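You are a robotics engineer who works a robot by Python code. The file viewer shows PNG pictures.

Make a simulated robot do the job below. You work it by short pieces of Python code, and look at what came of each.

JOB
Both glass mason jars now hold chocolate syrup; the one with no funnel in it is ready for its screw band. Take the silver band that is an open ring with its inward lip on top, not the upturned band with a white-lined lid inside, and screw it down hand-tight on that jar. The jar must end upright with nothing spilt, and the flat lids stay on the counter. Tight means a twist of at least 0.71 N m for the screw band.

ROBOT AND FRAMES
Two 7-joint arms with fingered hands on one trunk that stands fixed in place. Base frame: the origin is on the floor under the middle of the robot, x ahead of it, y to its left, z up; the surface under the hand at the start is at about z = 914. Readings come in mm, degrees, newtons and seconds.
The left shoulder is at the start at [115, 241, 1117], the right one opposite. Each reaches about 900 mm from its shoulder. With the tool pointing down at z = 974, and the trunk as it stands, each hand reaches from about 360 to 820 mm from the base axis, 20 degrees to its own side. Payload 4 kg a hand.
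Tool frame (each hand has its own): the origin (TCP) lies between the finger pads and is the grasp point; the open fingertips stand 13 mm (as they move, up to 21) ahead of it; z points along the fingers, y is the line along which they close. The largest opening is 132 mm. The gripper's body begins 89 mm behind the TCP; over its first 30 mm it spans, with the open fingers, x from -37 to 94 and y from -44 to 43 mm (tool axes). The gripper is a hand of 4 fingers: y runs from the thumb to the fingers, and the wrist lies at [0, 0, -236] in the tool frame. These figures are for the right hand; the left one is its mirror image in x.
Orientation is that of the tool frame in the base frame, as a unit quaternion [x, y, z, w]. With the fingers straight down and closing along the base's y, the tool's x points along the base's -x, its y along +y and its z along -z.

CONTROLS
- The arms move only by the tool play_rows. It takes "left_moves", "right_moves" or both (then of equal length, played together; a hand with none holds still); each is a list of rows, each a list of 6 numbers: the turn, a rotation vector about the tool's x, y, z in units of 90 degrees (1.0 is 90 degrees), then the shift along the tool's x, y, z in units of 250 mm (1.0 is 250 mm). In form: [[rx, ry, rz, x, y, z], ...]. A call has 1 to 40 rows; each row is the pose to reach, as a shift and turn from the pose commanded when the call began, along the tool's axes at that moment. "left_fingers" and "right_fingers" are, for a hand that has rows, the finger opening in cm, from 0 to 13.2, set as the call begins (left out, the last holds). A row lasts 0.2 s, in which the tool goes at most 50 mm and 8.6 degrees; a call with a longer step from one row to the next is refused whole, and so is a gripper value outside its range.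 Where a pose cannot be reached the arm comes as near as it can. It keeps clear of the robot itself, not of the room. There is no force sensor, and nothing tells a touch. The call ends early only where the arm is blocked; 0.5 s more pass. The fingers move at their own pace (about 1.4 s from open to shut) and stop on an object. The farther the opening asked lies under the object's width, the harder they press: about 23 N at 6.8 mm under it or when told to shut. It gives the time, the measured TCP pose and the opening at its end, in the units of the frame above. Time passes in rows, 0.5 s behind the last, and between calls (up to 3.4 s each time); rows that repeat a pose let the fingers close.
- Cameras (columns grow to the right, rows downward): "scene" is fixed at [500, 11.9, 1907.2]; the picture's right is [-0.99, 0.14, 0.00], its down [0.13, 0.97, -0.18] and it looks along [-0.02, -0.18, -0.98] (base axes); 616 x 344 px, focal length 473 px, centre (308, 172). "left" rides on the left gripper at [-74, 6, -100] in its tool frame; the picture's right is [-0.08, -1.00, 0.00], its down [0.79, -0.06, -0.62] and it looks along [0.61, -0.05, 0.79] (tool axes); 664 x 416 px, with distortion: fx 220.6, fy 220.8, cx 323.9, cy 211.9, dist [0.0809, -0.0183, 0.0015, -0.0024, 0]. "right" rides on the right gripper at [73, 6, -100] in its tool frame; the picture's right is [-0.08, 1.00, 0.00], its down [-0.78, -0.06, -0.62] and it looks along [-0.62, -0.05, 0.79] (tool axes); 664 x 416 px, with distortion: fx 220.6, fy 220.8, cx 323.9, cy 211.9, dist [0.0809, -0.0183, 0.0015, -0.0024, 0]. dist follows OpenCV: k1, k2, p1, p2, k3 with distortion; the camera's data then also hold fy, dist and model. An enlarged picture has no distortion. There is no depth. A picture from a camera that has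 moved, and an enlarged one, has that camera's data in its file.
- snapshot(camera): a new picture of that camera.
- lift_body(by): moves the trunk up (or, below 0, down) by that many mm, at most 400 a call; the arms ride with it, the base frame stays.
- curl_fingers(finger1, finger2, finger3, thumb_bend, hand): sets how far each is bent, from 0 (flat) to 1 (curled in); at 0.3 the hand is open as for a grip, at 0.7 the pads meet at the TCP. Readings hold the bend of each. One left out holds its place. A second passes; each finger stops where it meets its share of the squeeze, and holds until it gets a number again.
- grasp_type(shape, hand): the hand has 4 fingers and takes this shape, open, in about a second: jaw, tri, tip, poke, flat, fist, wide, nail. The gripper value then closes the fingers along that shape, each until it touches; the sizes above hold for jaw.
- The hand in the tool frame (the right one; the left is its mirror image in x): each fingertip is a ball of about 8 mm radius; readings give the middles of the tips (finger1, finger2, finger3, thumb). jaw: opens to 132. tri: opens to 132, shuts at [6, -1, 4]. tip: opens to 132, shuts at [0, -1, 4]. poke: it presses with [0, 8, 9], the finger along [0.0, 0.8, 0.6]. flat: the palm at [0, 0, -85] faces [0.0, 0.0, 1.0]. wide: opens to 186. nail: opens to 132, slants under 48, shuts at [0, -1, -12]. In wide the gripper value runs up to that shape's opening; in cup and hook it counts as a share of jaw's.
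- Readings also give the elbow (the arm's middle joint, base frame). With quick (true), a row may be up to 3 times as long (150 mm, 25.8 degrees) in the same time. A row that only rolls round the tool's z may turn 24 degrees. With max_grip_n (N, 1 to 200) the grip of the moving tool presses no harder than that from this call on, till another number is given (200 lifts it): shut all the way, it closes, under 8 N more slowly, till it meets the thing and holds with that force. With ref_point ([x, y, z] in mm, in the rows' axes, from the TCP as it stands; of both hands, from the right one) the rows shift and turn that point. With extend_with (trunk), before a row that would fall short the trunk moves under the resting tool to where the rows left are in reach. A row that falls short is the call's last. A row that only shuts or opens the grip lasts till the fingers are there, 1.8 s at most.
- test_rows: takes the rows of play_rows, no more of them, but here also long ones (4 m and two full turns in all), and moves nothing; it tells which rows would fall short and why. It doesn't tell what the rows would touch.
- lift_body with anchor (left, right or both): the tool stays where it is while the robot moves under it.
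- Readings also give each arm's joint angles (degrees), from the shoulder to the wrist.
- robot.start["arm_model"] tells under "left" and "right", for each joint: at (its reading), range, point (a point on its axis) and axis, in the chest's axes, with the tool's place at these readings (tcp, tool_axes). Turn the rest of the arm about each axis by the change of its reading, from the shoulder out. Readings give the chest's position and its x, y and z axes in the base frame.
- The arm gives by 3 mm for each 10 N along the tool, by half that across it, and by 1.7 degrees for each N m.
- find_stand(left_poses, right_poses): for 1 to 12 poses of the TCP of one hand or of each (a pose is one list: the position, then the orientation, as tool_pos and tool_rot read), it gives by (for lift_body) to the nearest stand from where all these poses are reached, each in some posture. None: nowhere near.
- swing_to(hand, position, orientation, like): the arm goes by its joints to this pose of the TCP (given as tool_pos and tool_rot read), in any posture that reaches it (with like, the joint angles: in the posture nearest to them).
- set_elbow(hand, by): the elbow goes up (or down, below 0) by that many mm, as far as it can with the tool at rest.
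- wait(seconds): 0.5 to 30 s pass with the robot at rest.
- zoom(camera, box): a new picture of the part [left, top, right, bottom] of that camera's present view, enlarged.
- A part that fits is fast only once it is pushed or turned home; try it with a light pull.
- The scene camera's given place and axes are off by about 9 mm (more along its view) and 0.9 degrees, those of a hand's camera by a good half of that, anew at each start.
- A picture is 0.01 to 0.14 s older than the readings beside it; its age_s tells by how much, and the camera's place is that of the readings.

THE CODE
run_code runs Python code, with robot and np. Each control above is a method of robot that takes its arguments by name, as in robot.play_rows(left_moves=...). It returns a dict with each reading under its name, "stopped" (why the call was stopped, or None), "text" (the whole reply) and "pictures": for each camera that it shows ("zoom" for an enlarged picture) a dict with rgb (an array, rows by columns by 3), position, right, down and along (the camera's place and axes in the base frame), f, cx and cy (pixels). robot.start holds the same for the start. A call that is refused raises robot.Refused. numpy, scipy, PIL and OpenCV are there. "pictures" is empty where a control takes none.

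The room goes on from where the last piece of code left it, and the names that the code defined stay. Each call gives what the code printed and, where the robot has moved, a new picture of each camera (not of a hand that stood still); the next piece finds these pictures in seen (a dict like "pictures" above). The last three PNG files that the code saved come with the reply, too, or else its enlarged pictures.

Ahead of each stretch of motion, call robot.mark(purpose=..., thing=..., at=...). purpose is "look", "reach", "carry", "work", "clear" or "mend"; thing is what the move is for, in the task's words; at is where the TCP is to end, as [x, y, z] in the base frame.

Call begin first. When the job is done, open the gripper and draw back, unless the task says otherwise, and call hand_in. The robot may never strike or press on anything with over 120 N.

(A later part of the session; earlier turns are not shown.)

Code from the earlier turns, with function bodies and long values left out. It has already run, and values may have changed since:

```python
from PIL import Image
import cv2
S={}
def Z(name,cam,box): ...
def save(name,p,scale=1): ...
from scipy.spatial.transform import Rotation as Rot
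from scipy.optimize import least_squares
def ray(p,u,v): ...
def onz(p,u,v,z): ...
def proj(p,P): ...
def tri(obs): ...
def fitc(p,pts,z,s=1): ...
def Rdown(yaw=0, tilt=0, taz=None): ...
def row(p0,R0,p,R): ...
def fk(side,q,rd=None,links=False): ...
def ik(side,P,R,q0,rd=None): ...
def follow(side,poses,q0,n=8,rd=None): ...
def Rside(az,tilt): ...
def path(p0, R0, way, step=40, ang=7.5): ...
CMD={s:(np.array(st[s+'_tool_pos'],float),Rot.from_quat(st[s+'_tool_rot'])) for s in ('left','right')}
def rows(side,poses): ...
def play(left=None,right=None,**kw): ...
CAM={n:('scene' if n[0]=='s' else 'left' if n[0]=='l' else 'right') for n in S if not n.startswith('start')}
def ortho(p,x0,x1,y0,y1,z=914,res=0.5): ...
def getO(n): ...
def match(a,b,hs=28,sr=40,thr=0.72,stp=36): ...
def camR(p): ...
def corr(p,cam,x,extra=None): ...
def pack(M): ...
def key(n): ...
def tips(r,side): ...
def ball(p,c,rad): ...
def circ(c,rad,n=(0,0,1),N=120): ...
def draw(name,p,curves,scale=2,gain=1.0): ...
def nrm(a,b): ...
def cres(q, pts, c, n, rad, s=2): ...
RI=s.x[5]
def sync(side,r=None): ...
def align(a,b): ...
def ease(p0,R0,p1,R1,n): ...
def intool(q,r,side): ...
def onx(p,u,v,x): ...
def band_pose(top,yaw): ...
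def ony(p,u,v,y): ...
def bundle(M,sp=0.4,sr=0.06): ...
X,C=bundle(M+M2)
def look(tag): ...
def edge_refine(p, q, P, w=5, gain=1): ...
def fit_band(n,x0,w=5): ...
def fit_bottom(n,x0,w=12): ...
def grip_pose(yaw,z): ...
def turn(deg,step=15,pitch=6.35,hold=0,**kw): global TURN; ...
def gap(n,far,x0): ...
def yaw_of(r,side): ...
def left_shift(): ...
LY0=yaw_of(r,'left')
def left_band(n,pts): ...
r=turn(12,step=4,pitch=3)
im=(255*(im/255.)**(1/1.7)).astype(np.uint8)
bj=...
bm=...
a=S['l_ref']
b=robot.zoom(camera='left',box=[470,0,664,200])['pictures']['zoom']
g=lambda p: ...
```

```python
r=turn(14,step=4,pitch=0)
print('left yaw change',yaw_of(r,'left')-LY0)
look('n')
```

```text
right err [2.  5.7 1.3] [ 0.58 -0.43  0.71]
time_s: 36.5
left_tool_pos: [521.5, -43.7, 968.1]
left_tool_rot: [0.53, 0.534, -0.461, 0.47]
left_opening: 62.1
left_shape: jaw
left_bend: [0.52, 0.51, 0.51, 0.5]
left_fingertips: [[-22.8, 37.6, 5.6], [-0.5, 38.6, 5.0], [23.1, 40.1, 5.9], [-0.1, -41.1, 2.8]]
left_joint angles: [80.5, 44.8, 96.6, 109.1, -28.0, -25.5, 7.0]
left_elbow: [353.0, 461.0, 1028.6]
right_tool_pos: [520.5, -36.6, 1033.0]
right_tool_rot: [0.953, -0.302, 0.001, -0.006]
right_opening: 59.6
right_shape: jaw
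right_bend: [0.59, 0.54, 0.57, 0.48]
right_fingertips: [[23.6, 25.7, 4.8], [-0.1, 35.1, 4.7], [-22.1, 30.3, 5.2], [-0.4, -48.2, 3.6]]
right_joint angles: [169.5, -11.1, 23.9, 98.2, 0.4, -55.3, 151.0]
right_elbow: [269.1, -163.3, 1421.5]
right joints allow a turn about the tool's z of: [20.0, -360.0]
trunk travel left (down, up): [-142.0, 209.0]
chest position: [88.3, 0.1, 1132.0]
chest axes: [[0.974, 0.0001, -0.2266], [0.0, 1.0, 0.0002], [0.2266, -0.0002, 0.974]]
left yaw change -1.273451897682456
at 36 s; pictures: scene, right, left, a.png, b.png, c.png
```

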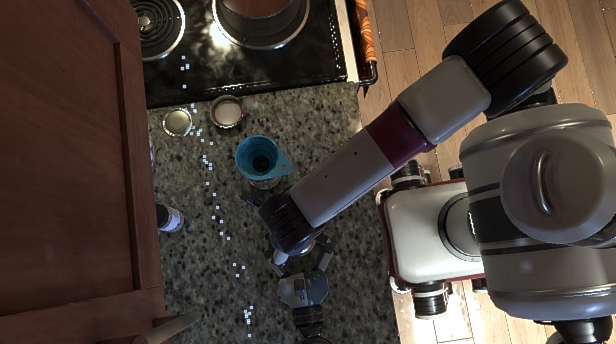

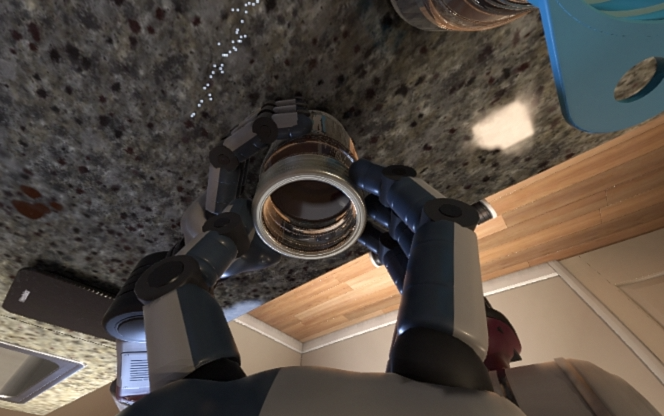

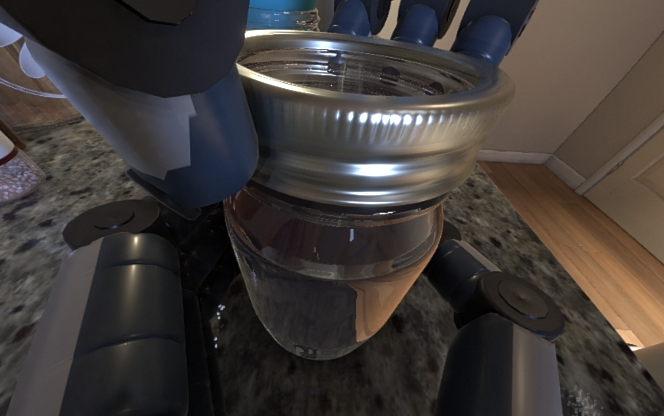

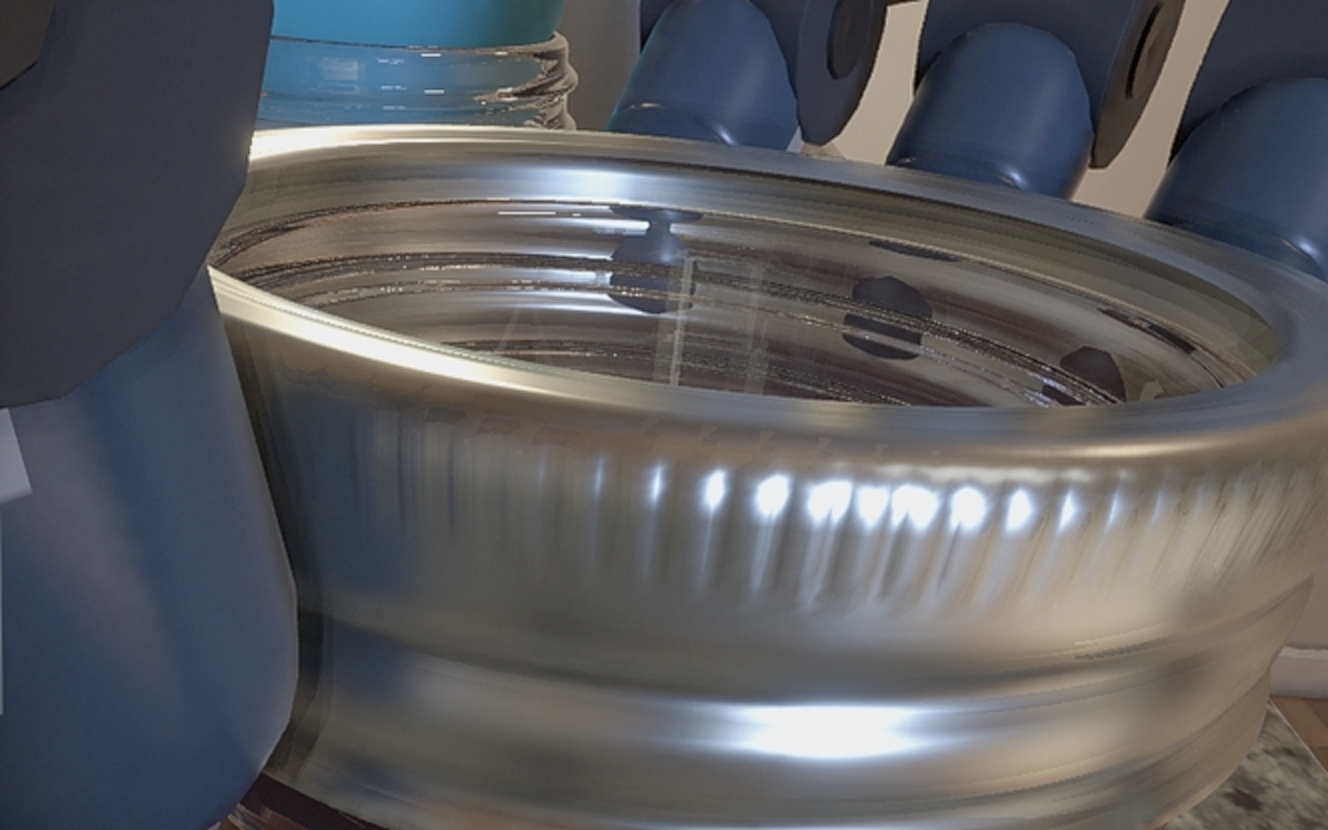

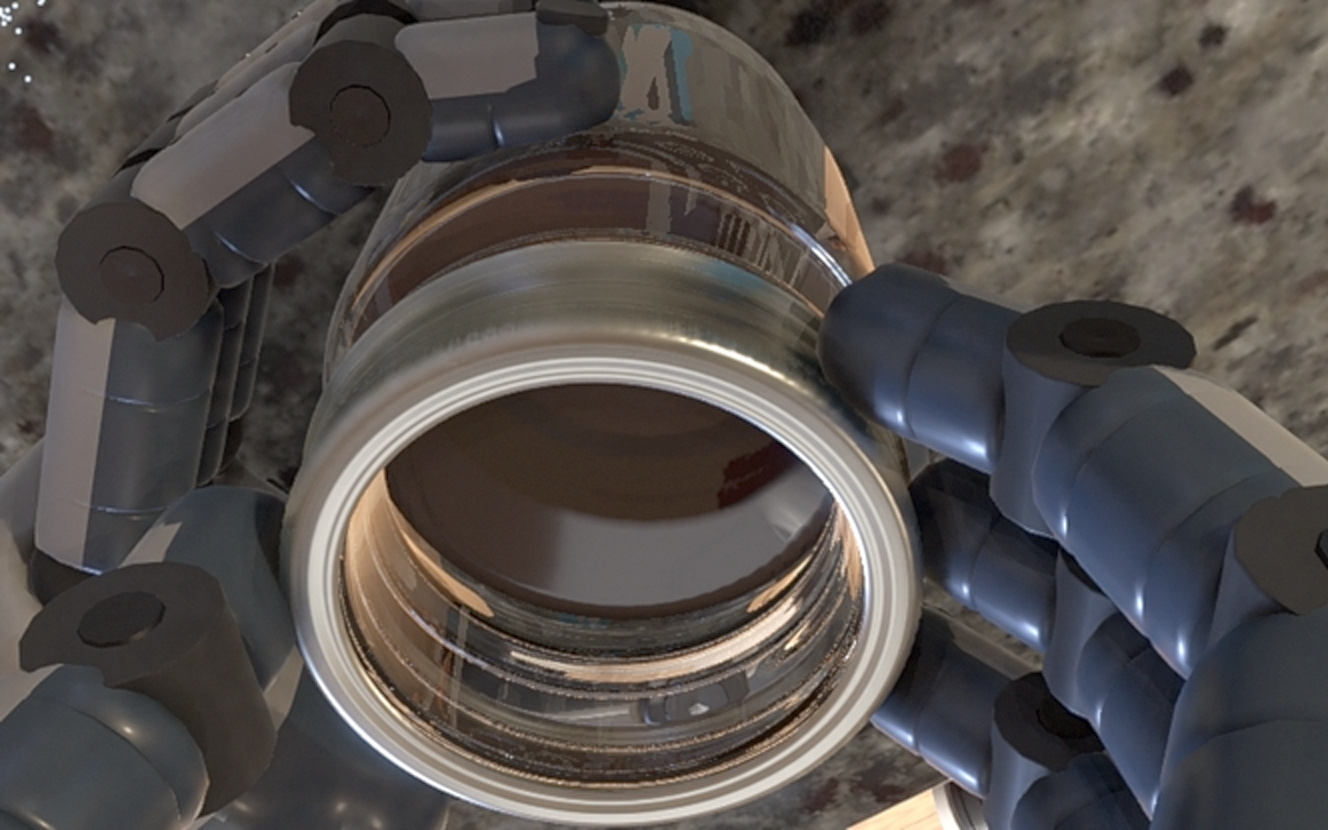

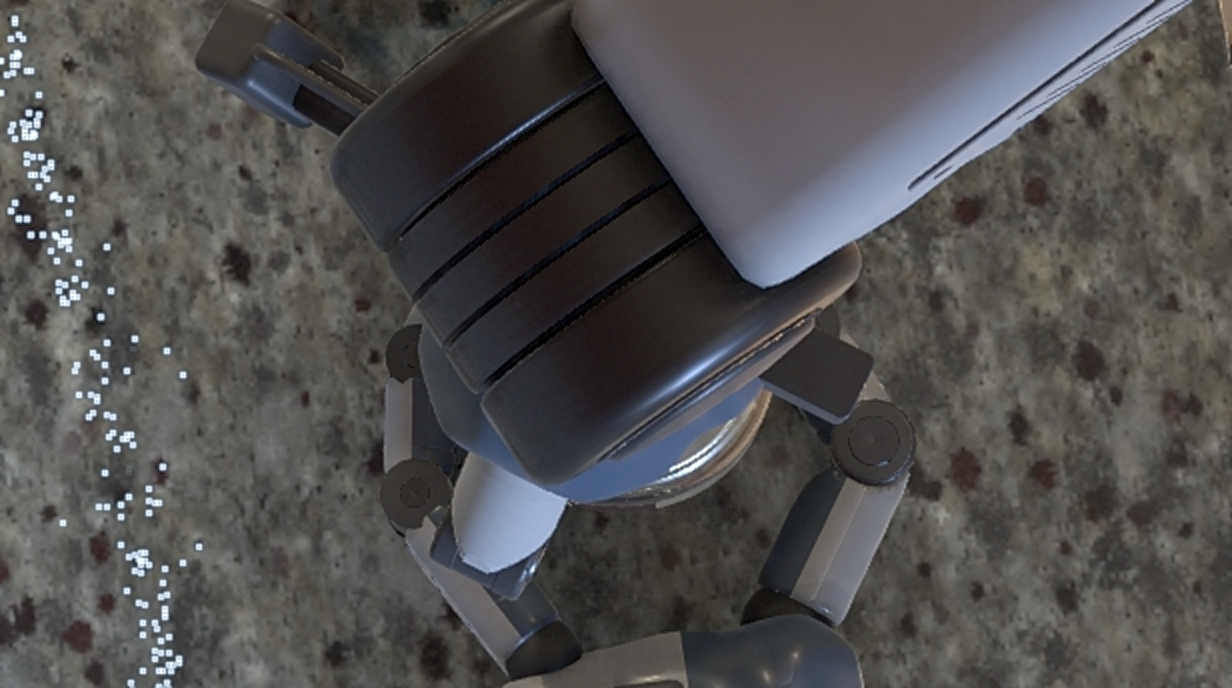

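```python
p,R=CMD['right']
Rz=lambda a:Rot.from_euler('z',a,degrees=True)
ps=[(p,R)]*2+path(p,R,[(p+[0,0,45],Rz(4)*R),(p+[-15,-25,95],Rz(18)*R),(np.array([460,-150,1165.]),Rz(45)*R)],step=24)
t=robot.test_rows(right_moves=rows('right',ps))['text'];print(len(ps),t)
assert 'every row is in reach' in t
robot.mark(purpose='clear',thing='silver screw band',at=[460,-150,1165])
r=play(right=ps,right_fingers=9.6)
print('left yaw change',yaw_of(r,'left')-LY0)
for n,c,b in [('ol','left',[170,0,530,225]),('ol2','left',[180,200,470,416]),('os','scene',[245,190,345,280])]:
    Z(n,c,b);CAM[n]=c
for k,n in zip('abc',('ol','ol2','os')): draw(k,S[n],[],gain=1.5)
```

```text
11 every row is in reach
right fingertips at the last pose, as now bent (base frame): [[487.0, -170.0, 1161.0], [466.0, -183.0, 1161.0], [442.0, -181.0, 1160.0], [453.0, -101.0, 1163.0]]
right err [-1.1  0.8 -1. ] [-0.17 -0.24 -0.17]
time_s: 40.2
left_tool_pos: [522.9, -39.1, 969.1]
left_tool_rot: [0.522, 0.54, -0.457, 0.476]
left_opening: 61.7
left_shape: jaw
left_bend: [0.53, 0.52, 0.51, 0.5]
left_fingertips: [[-23.0, 36.8, 5.5], [0.3, 38.3, 4.9], [23.8, 39.1, 5.8], [-0.1, -41.1, 2.8]]
left_joint angles: [80.3, 45.8, 96.7, 110.1, -28.0, -23.9, 7.2]
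left_elbow: [351.0, 466.1, 1030.6]
right_tool_pos: [458.9, -149.2, 1164.0]
right_tool_rot: [0.997, 0.078, 0.001, 0.002]
right_opening: 96.0
right_shape: jaw
right_bend: [0.41, 0.41, 0.41, 0.41]
right_fingertips: [[22.3, 56.6, 5.7], [0.3, 56.0, 4.7], [-23.2, 55.5, 5.4], [0.0, -57.0, 4.2]]
right_joint angles: [167.7, 30.5, 54.9, 103.8, -38.2, -86.6, 134.9]
right_elbow: [256.0, -393.3, 1401.1]
right joints allow a turn about the tool's z of: [40.0, -330.0]
trunk travel left (down, up): [-142.0, 209.0]
chest position: [90.1, 1.4, 1130.6]
chest axes: [[0.9736, -0.0001, -0.2282], [0.0, 1.0, -0.0003], [0.2282, 0.0003, 0.9736]]
left yaw change 0.11468147178729282
at 40 s; pictures: scene, right, left, a.png, b.png, c.png
```

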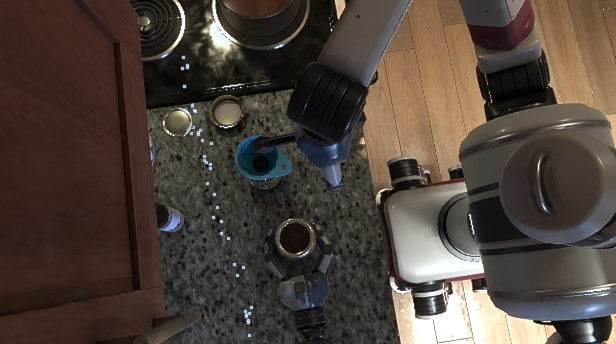

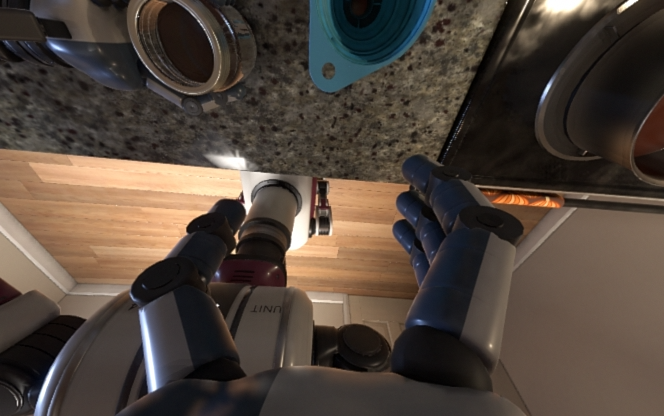

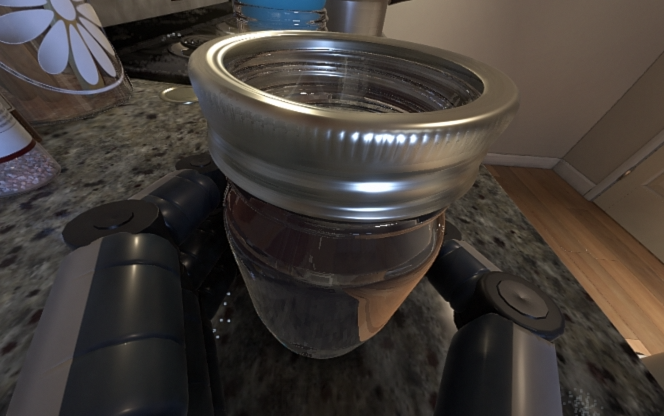

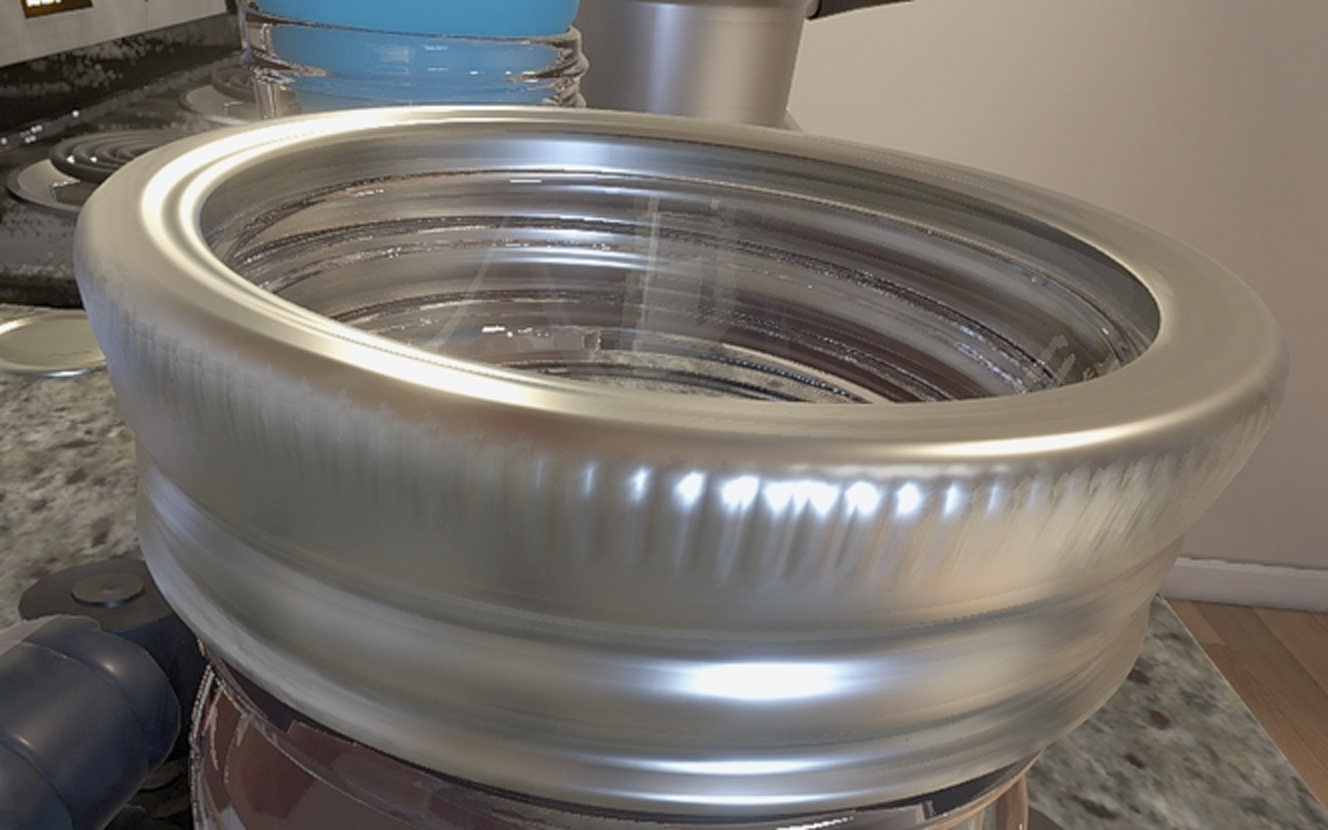

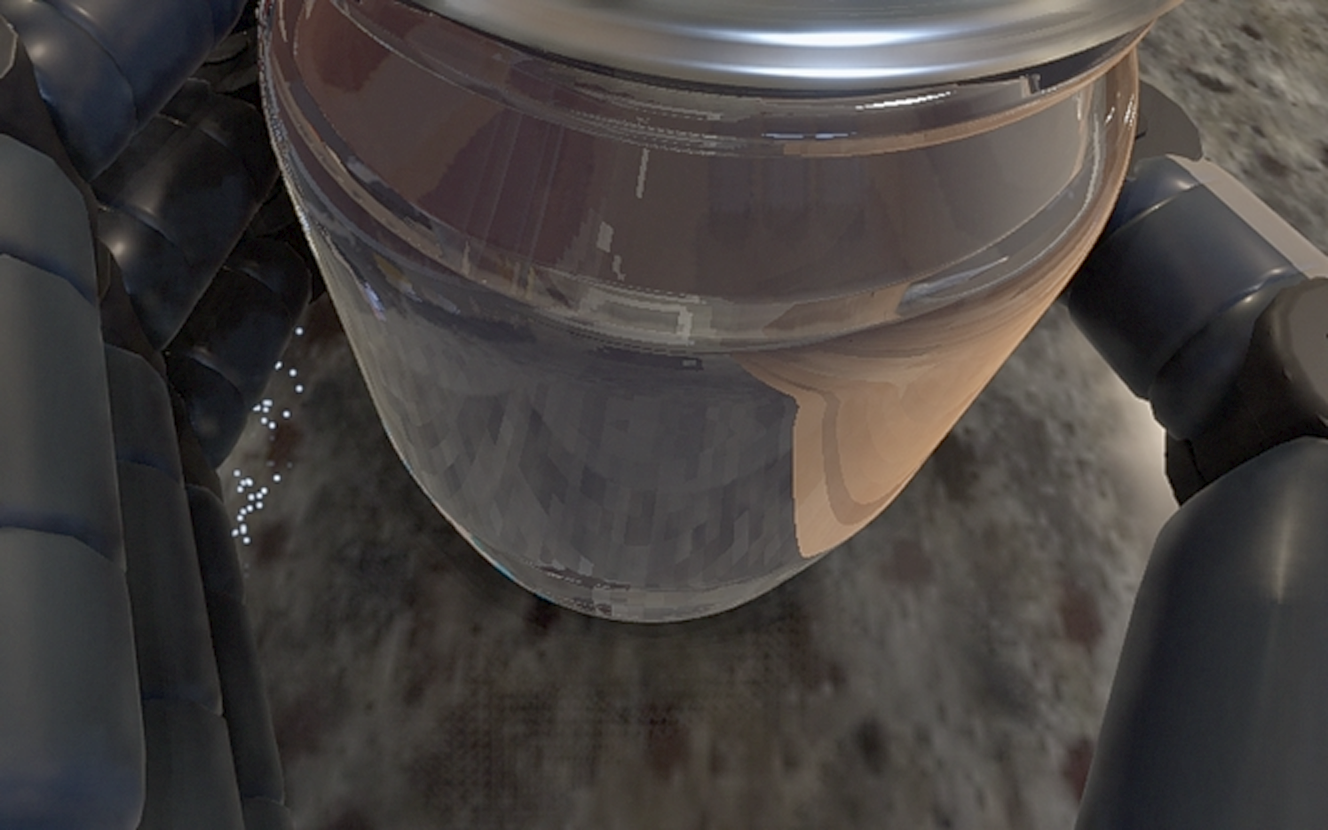

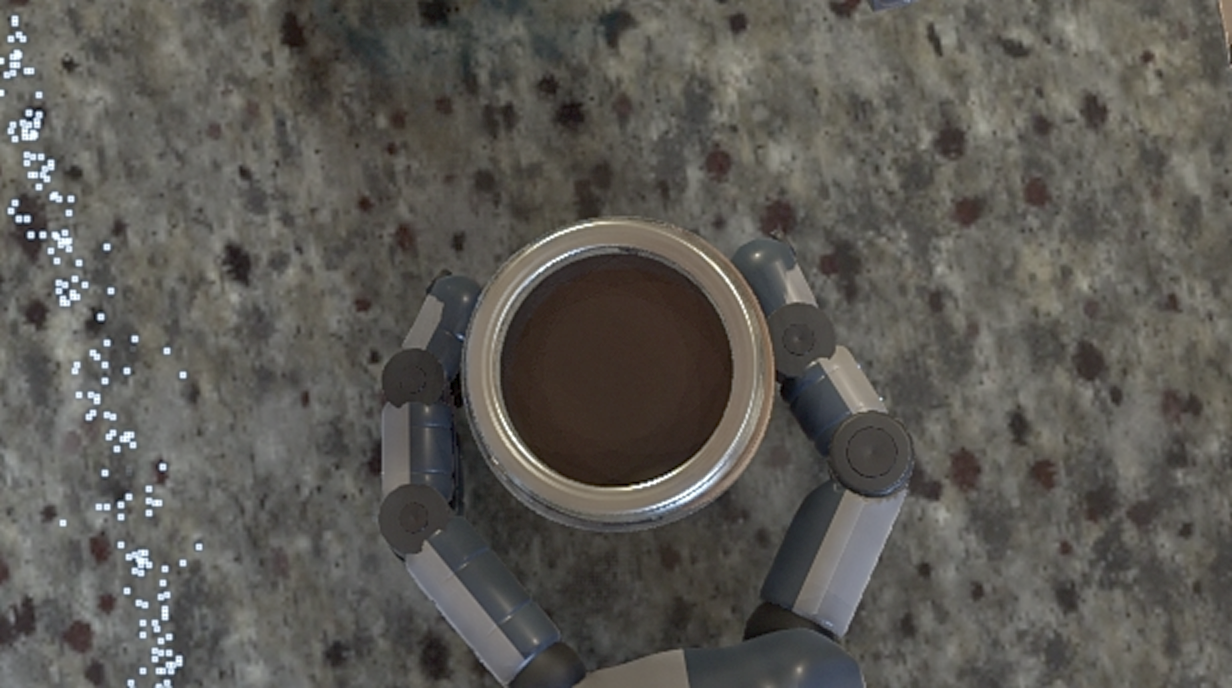

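```python
in_o=[(198,215),(235,162),(330,134),(450,125),(600,133),(780,160),(950,203),(1090,258),(1160,322),(1120,372),(1000,397),(850,404),(650,392),(450,358),(300,308),(225,263)]
so=[(615,253),(540,278),(503,345),(512,420),(560,470),(620,487),(690,462),(732,395),(725,320),(680,270)]
s=least_squares(lambda a:np.r_[cres(C('ol'),in_o,a[:3],nrm(a[3],a[4]),RI),0.5*cres(C('os'),so,a[:3],nrm(a[3],a[4]),RI)],[519,-26,1036,0,0]);print('top',s.x[:3].round(1),np.degrees(s.x[3:]).round(2),np.abs(s.fun).max().round(2))
b0=[(520,458),(580,487),(660,500),(740,487),(800,450)]
b1=[(545,598),(600,616),(660,623),(730,611),(790,578)]
for n,b in (('cl2',b0),('ol2',b1)):
    s=least_squares(lambda a:cres(C(n),b,np.r_[a,917],nrm(0,0),35),[520,-39]);print(n,s.x.round(1),s.fun.round(1))
```

```text
top [ 521.4  -23.8 1036.1] [-1.02 -0.39] 0.56
cl2 [522.4 -38.2] [ 0.2 -0.1 -0.2  0.1  0.1]
ol2 [520.7 -23.2] [ 0.1 -0.1 -0.   0.1 -0. ]
at 40 s; pictures: none, as the robot has not moved
```

```python
sync('left');p,R=CMD['left'];d=R.apply([0,0,1])
ps=[(p,R)]*2+path(p,R,[(p-d*45+[0,0,2],R),(p-d*100+[0,0,14],R),(p-d*150+[-8,0,60],R)],step=24)
t=robot.test_rows(left_moves=rows('left',ps))['text'];print(len(ps),t)
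assert 'every row is in reach' in t
robot.mark(purpose='clear',thing='jar without funnel',at=[float(v) for v in ps[-1][0].round()])
r=play(left=ps,left_fingers=12.5)
for n,c,b in [('pl','left',[240,30,440,200]),('ps','scene',[130,80,400,300]),('pr','right',[110,0,290,125])]:
    Z(n,c,b);CAM[n]=c
for k,n in zip('abc',('pl','ps','pr')): draw(k,S[n],[],gain=1.4)
```

```text
10 every row is in reach
left fingertips at the last pose, as now bent (base frame): [[547.0, 104.0, 1069.0], [548.0, 107.0, 1046.0], [549.0, 109.0, 1023.0], [469.0, 106.0, 1047.0]]
left err [-1.  -0.5 -0.4] [ 0.11 -0.01  0.11]
time_s: 44.1
left_tool_pos: [508.4, 109.0, 1048.0]
left_tool_rot: [0.522, 0.541, -0.456, 0.476]
left_opening: 125.4
left_shape: jaw
left_bend: [0.32, 0.32, 0.32, 0.32]
left_fingertips: [[-23.2, 71.8, 5.2], [-0.6, 71.3, 5.1], [23.4, 69.9, 5.1], [0.1, -71.9, 4.3]]
left_joint angles: [83.1, 68.2, 105.3, 114.8, -19.2, -42.6, 8.2]
left_elbow: [256.0, 552.9, 1080.4]
right_tool_pos: [458.7, -149.7, 1164.1]
right_tool_rot: [0.997, 0.077, -0.001, 0.002]
right_opening: 96.0
right_shape: jaw
right_bend: [0.41, 0.41, 0.41, 0.41]
right_fingertips: [[22.3, 56.6, 5.7], [0.3, 56.0, 4.7], [-23.2, 55.5, 5.4], [0.0, -57.0, 4.2]]
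right_joint angles: [167.6, 30.3, 54.7, 103.7, -38.1, -86.6, 134.9]
right_elbow: [255.4, -394.7, 1399.1]
left joints allow a turn about the tool's z of: [200.0, -240.0]
trunk travel left (down, up): [-142.0, 209.0]
chest position: [87.7, 0.4, 1131.1]
chest axes: [[0.9741, 0.0, -0.2262], [0.0, 1.0, 0.0], [0.2262, 0.0, 0.9741]]
at 44 s; pictures: scene, left, a.png, b.png, c.png
```

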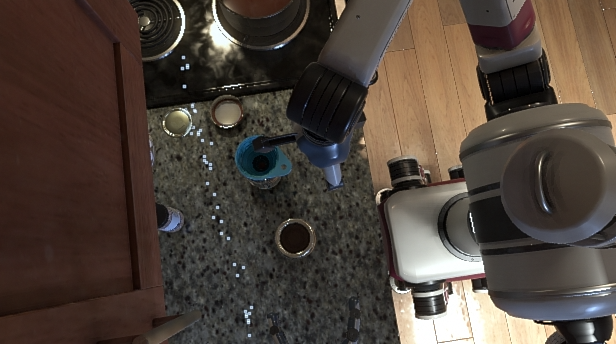

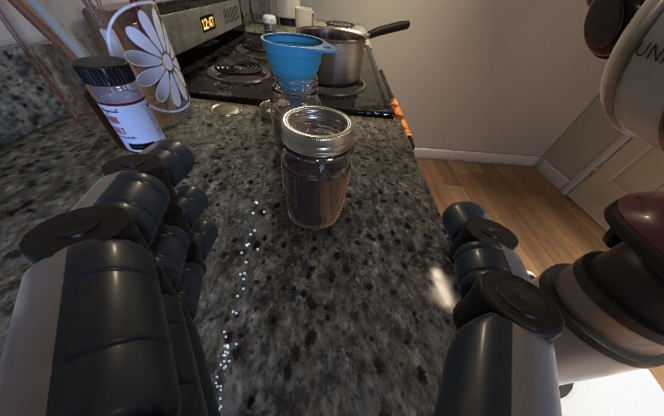

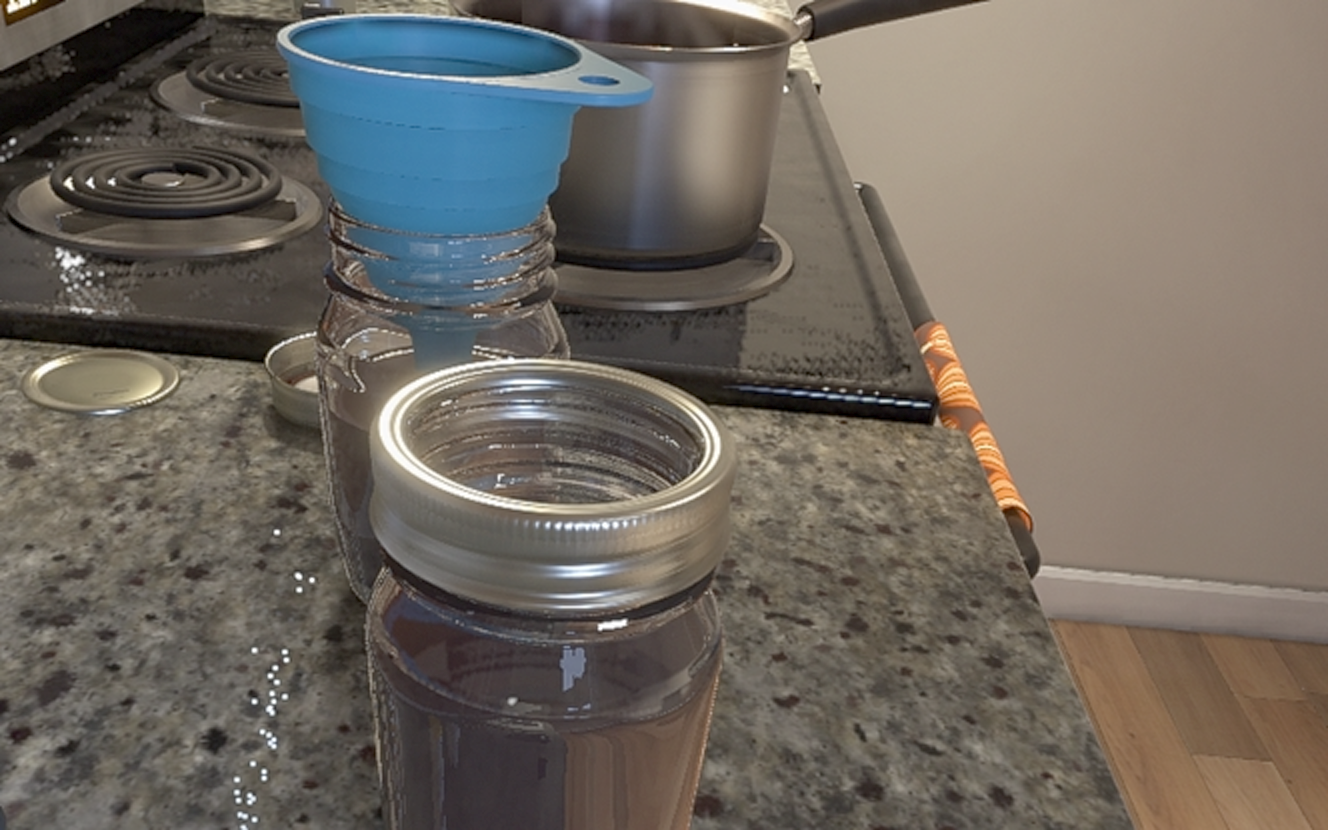

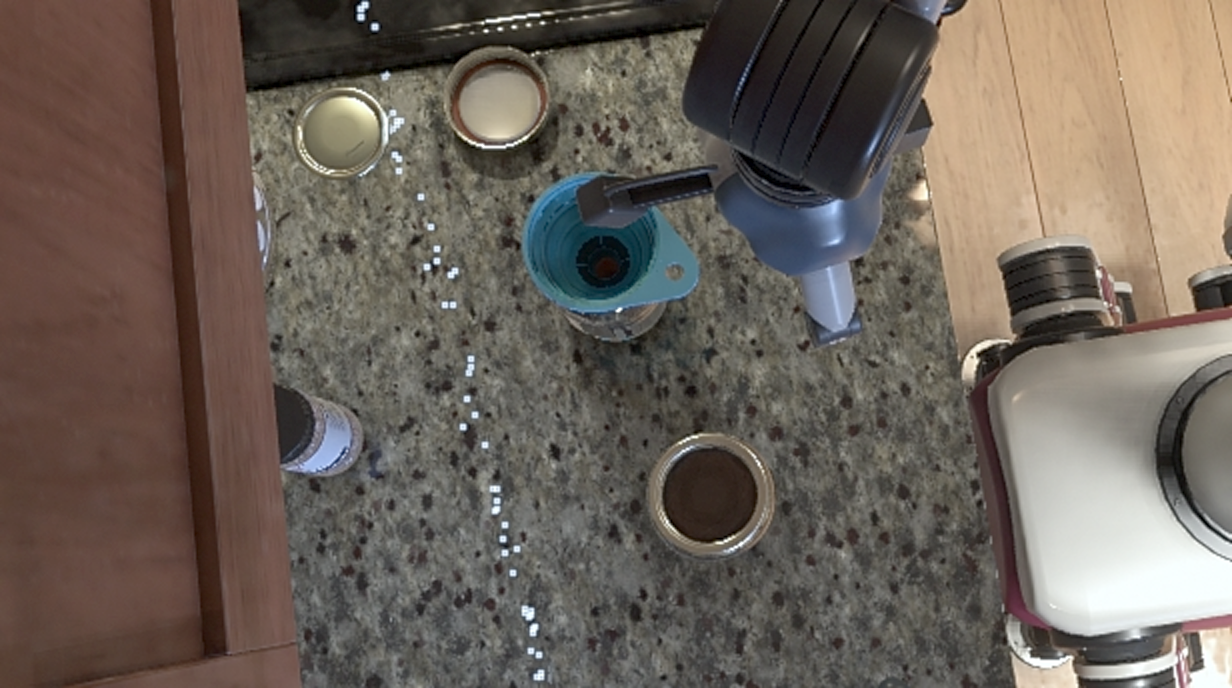

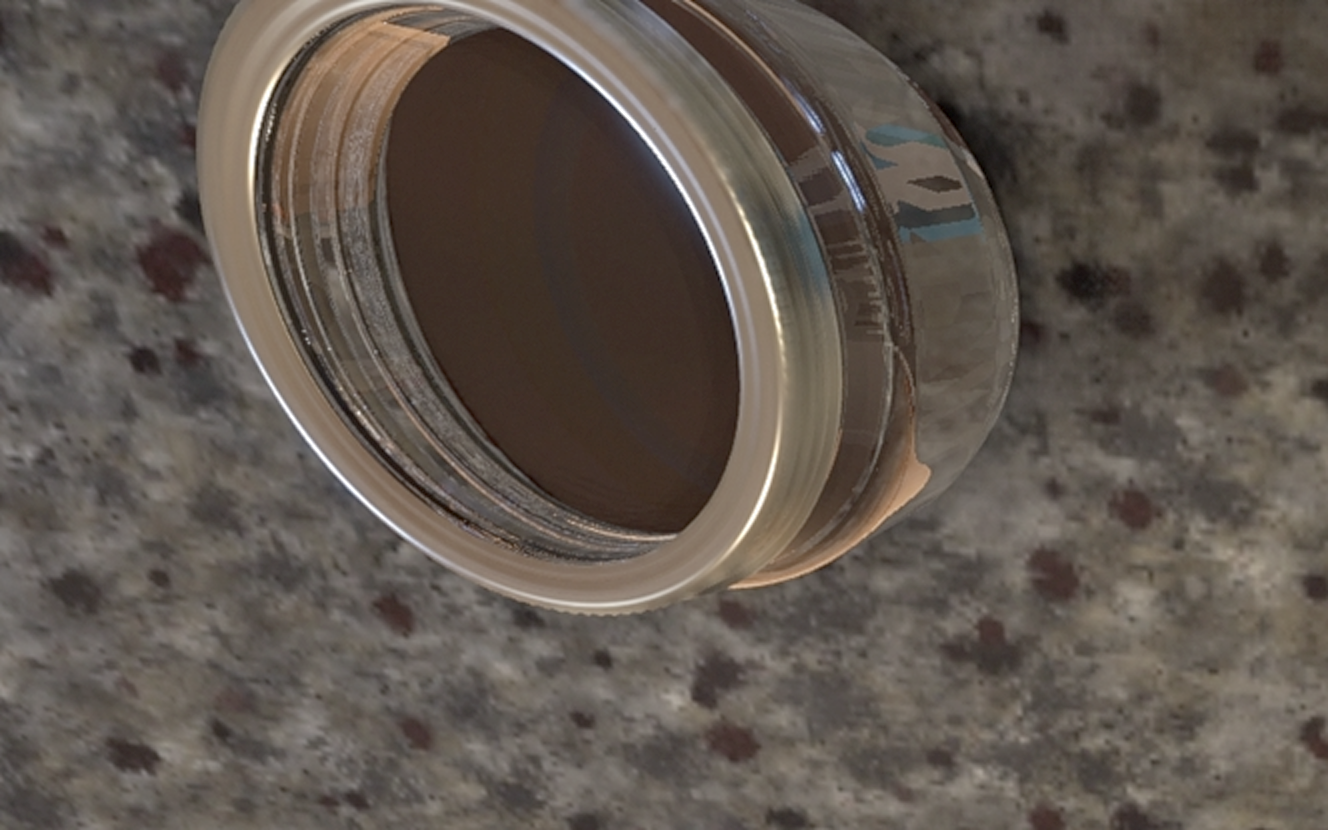

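Request:
hand_in()

```text
Handed in.
```

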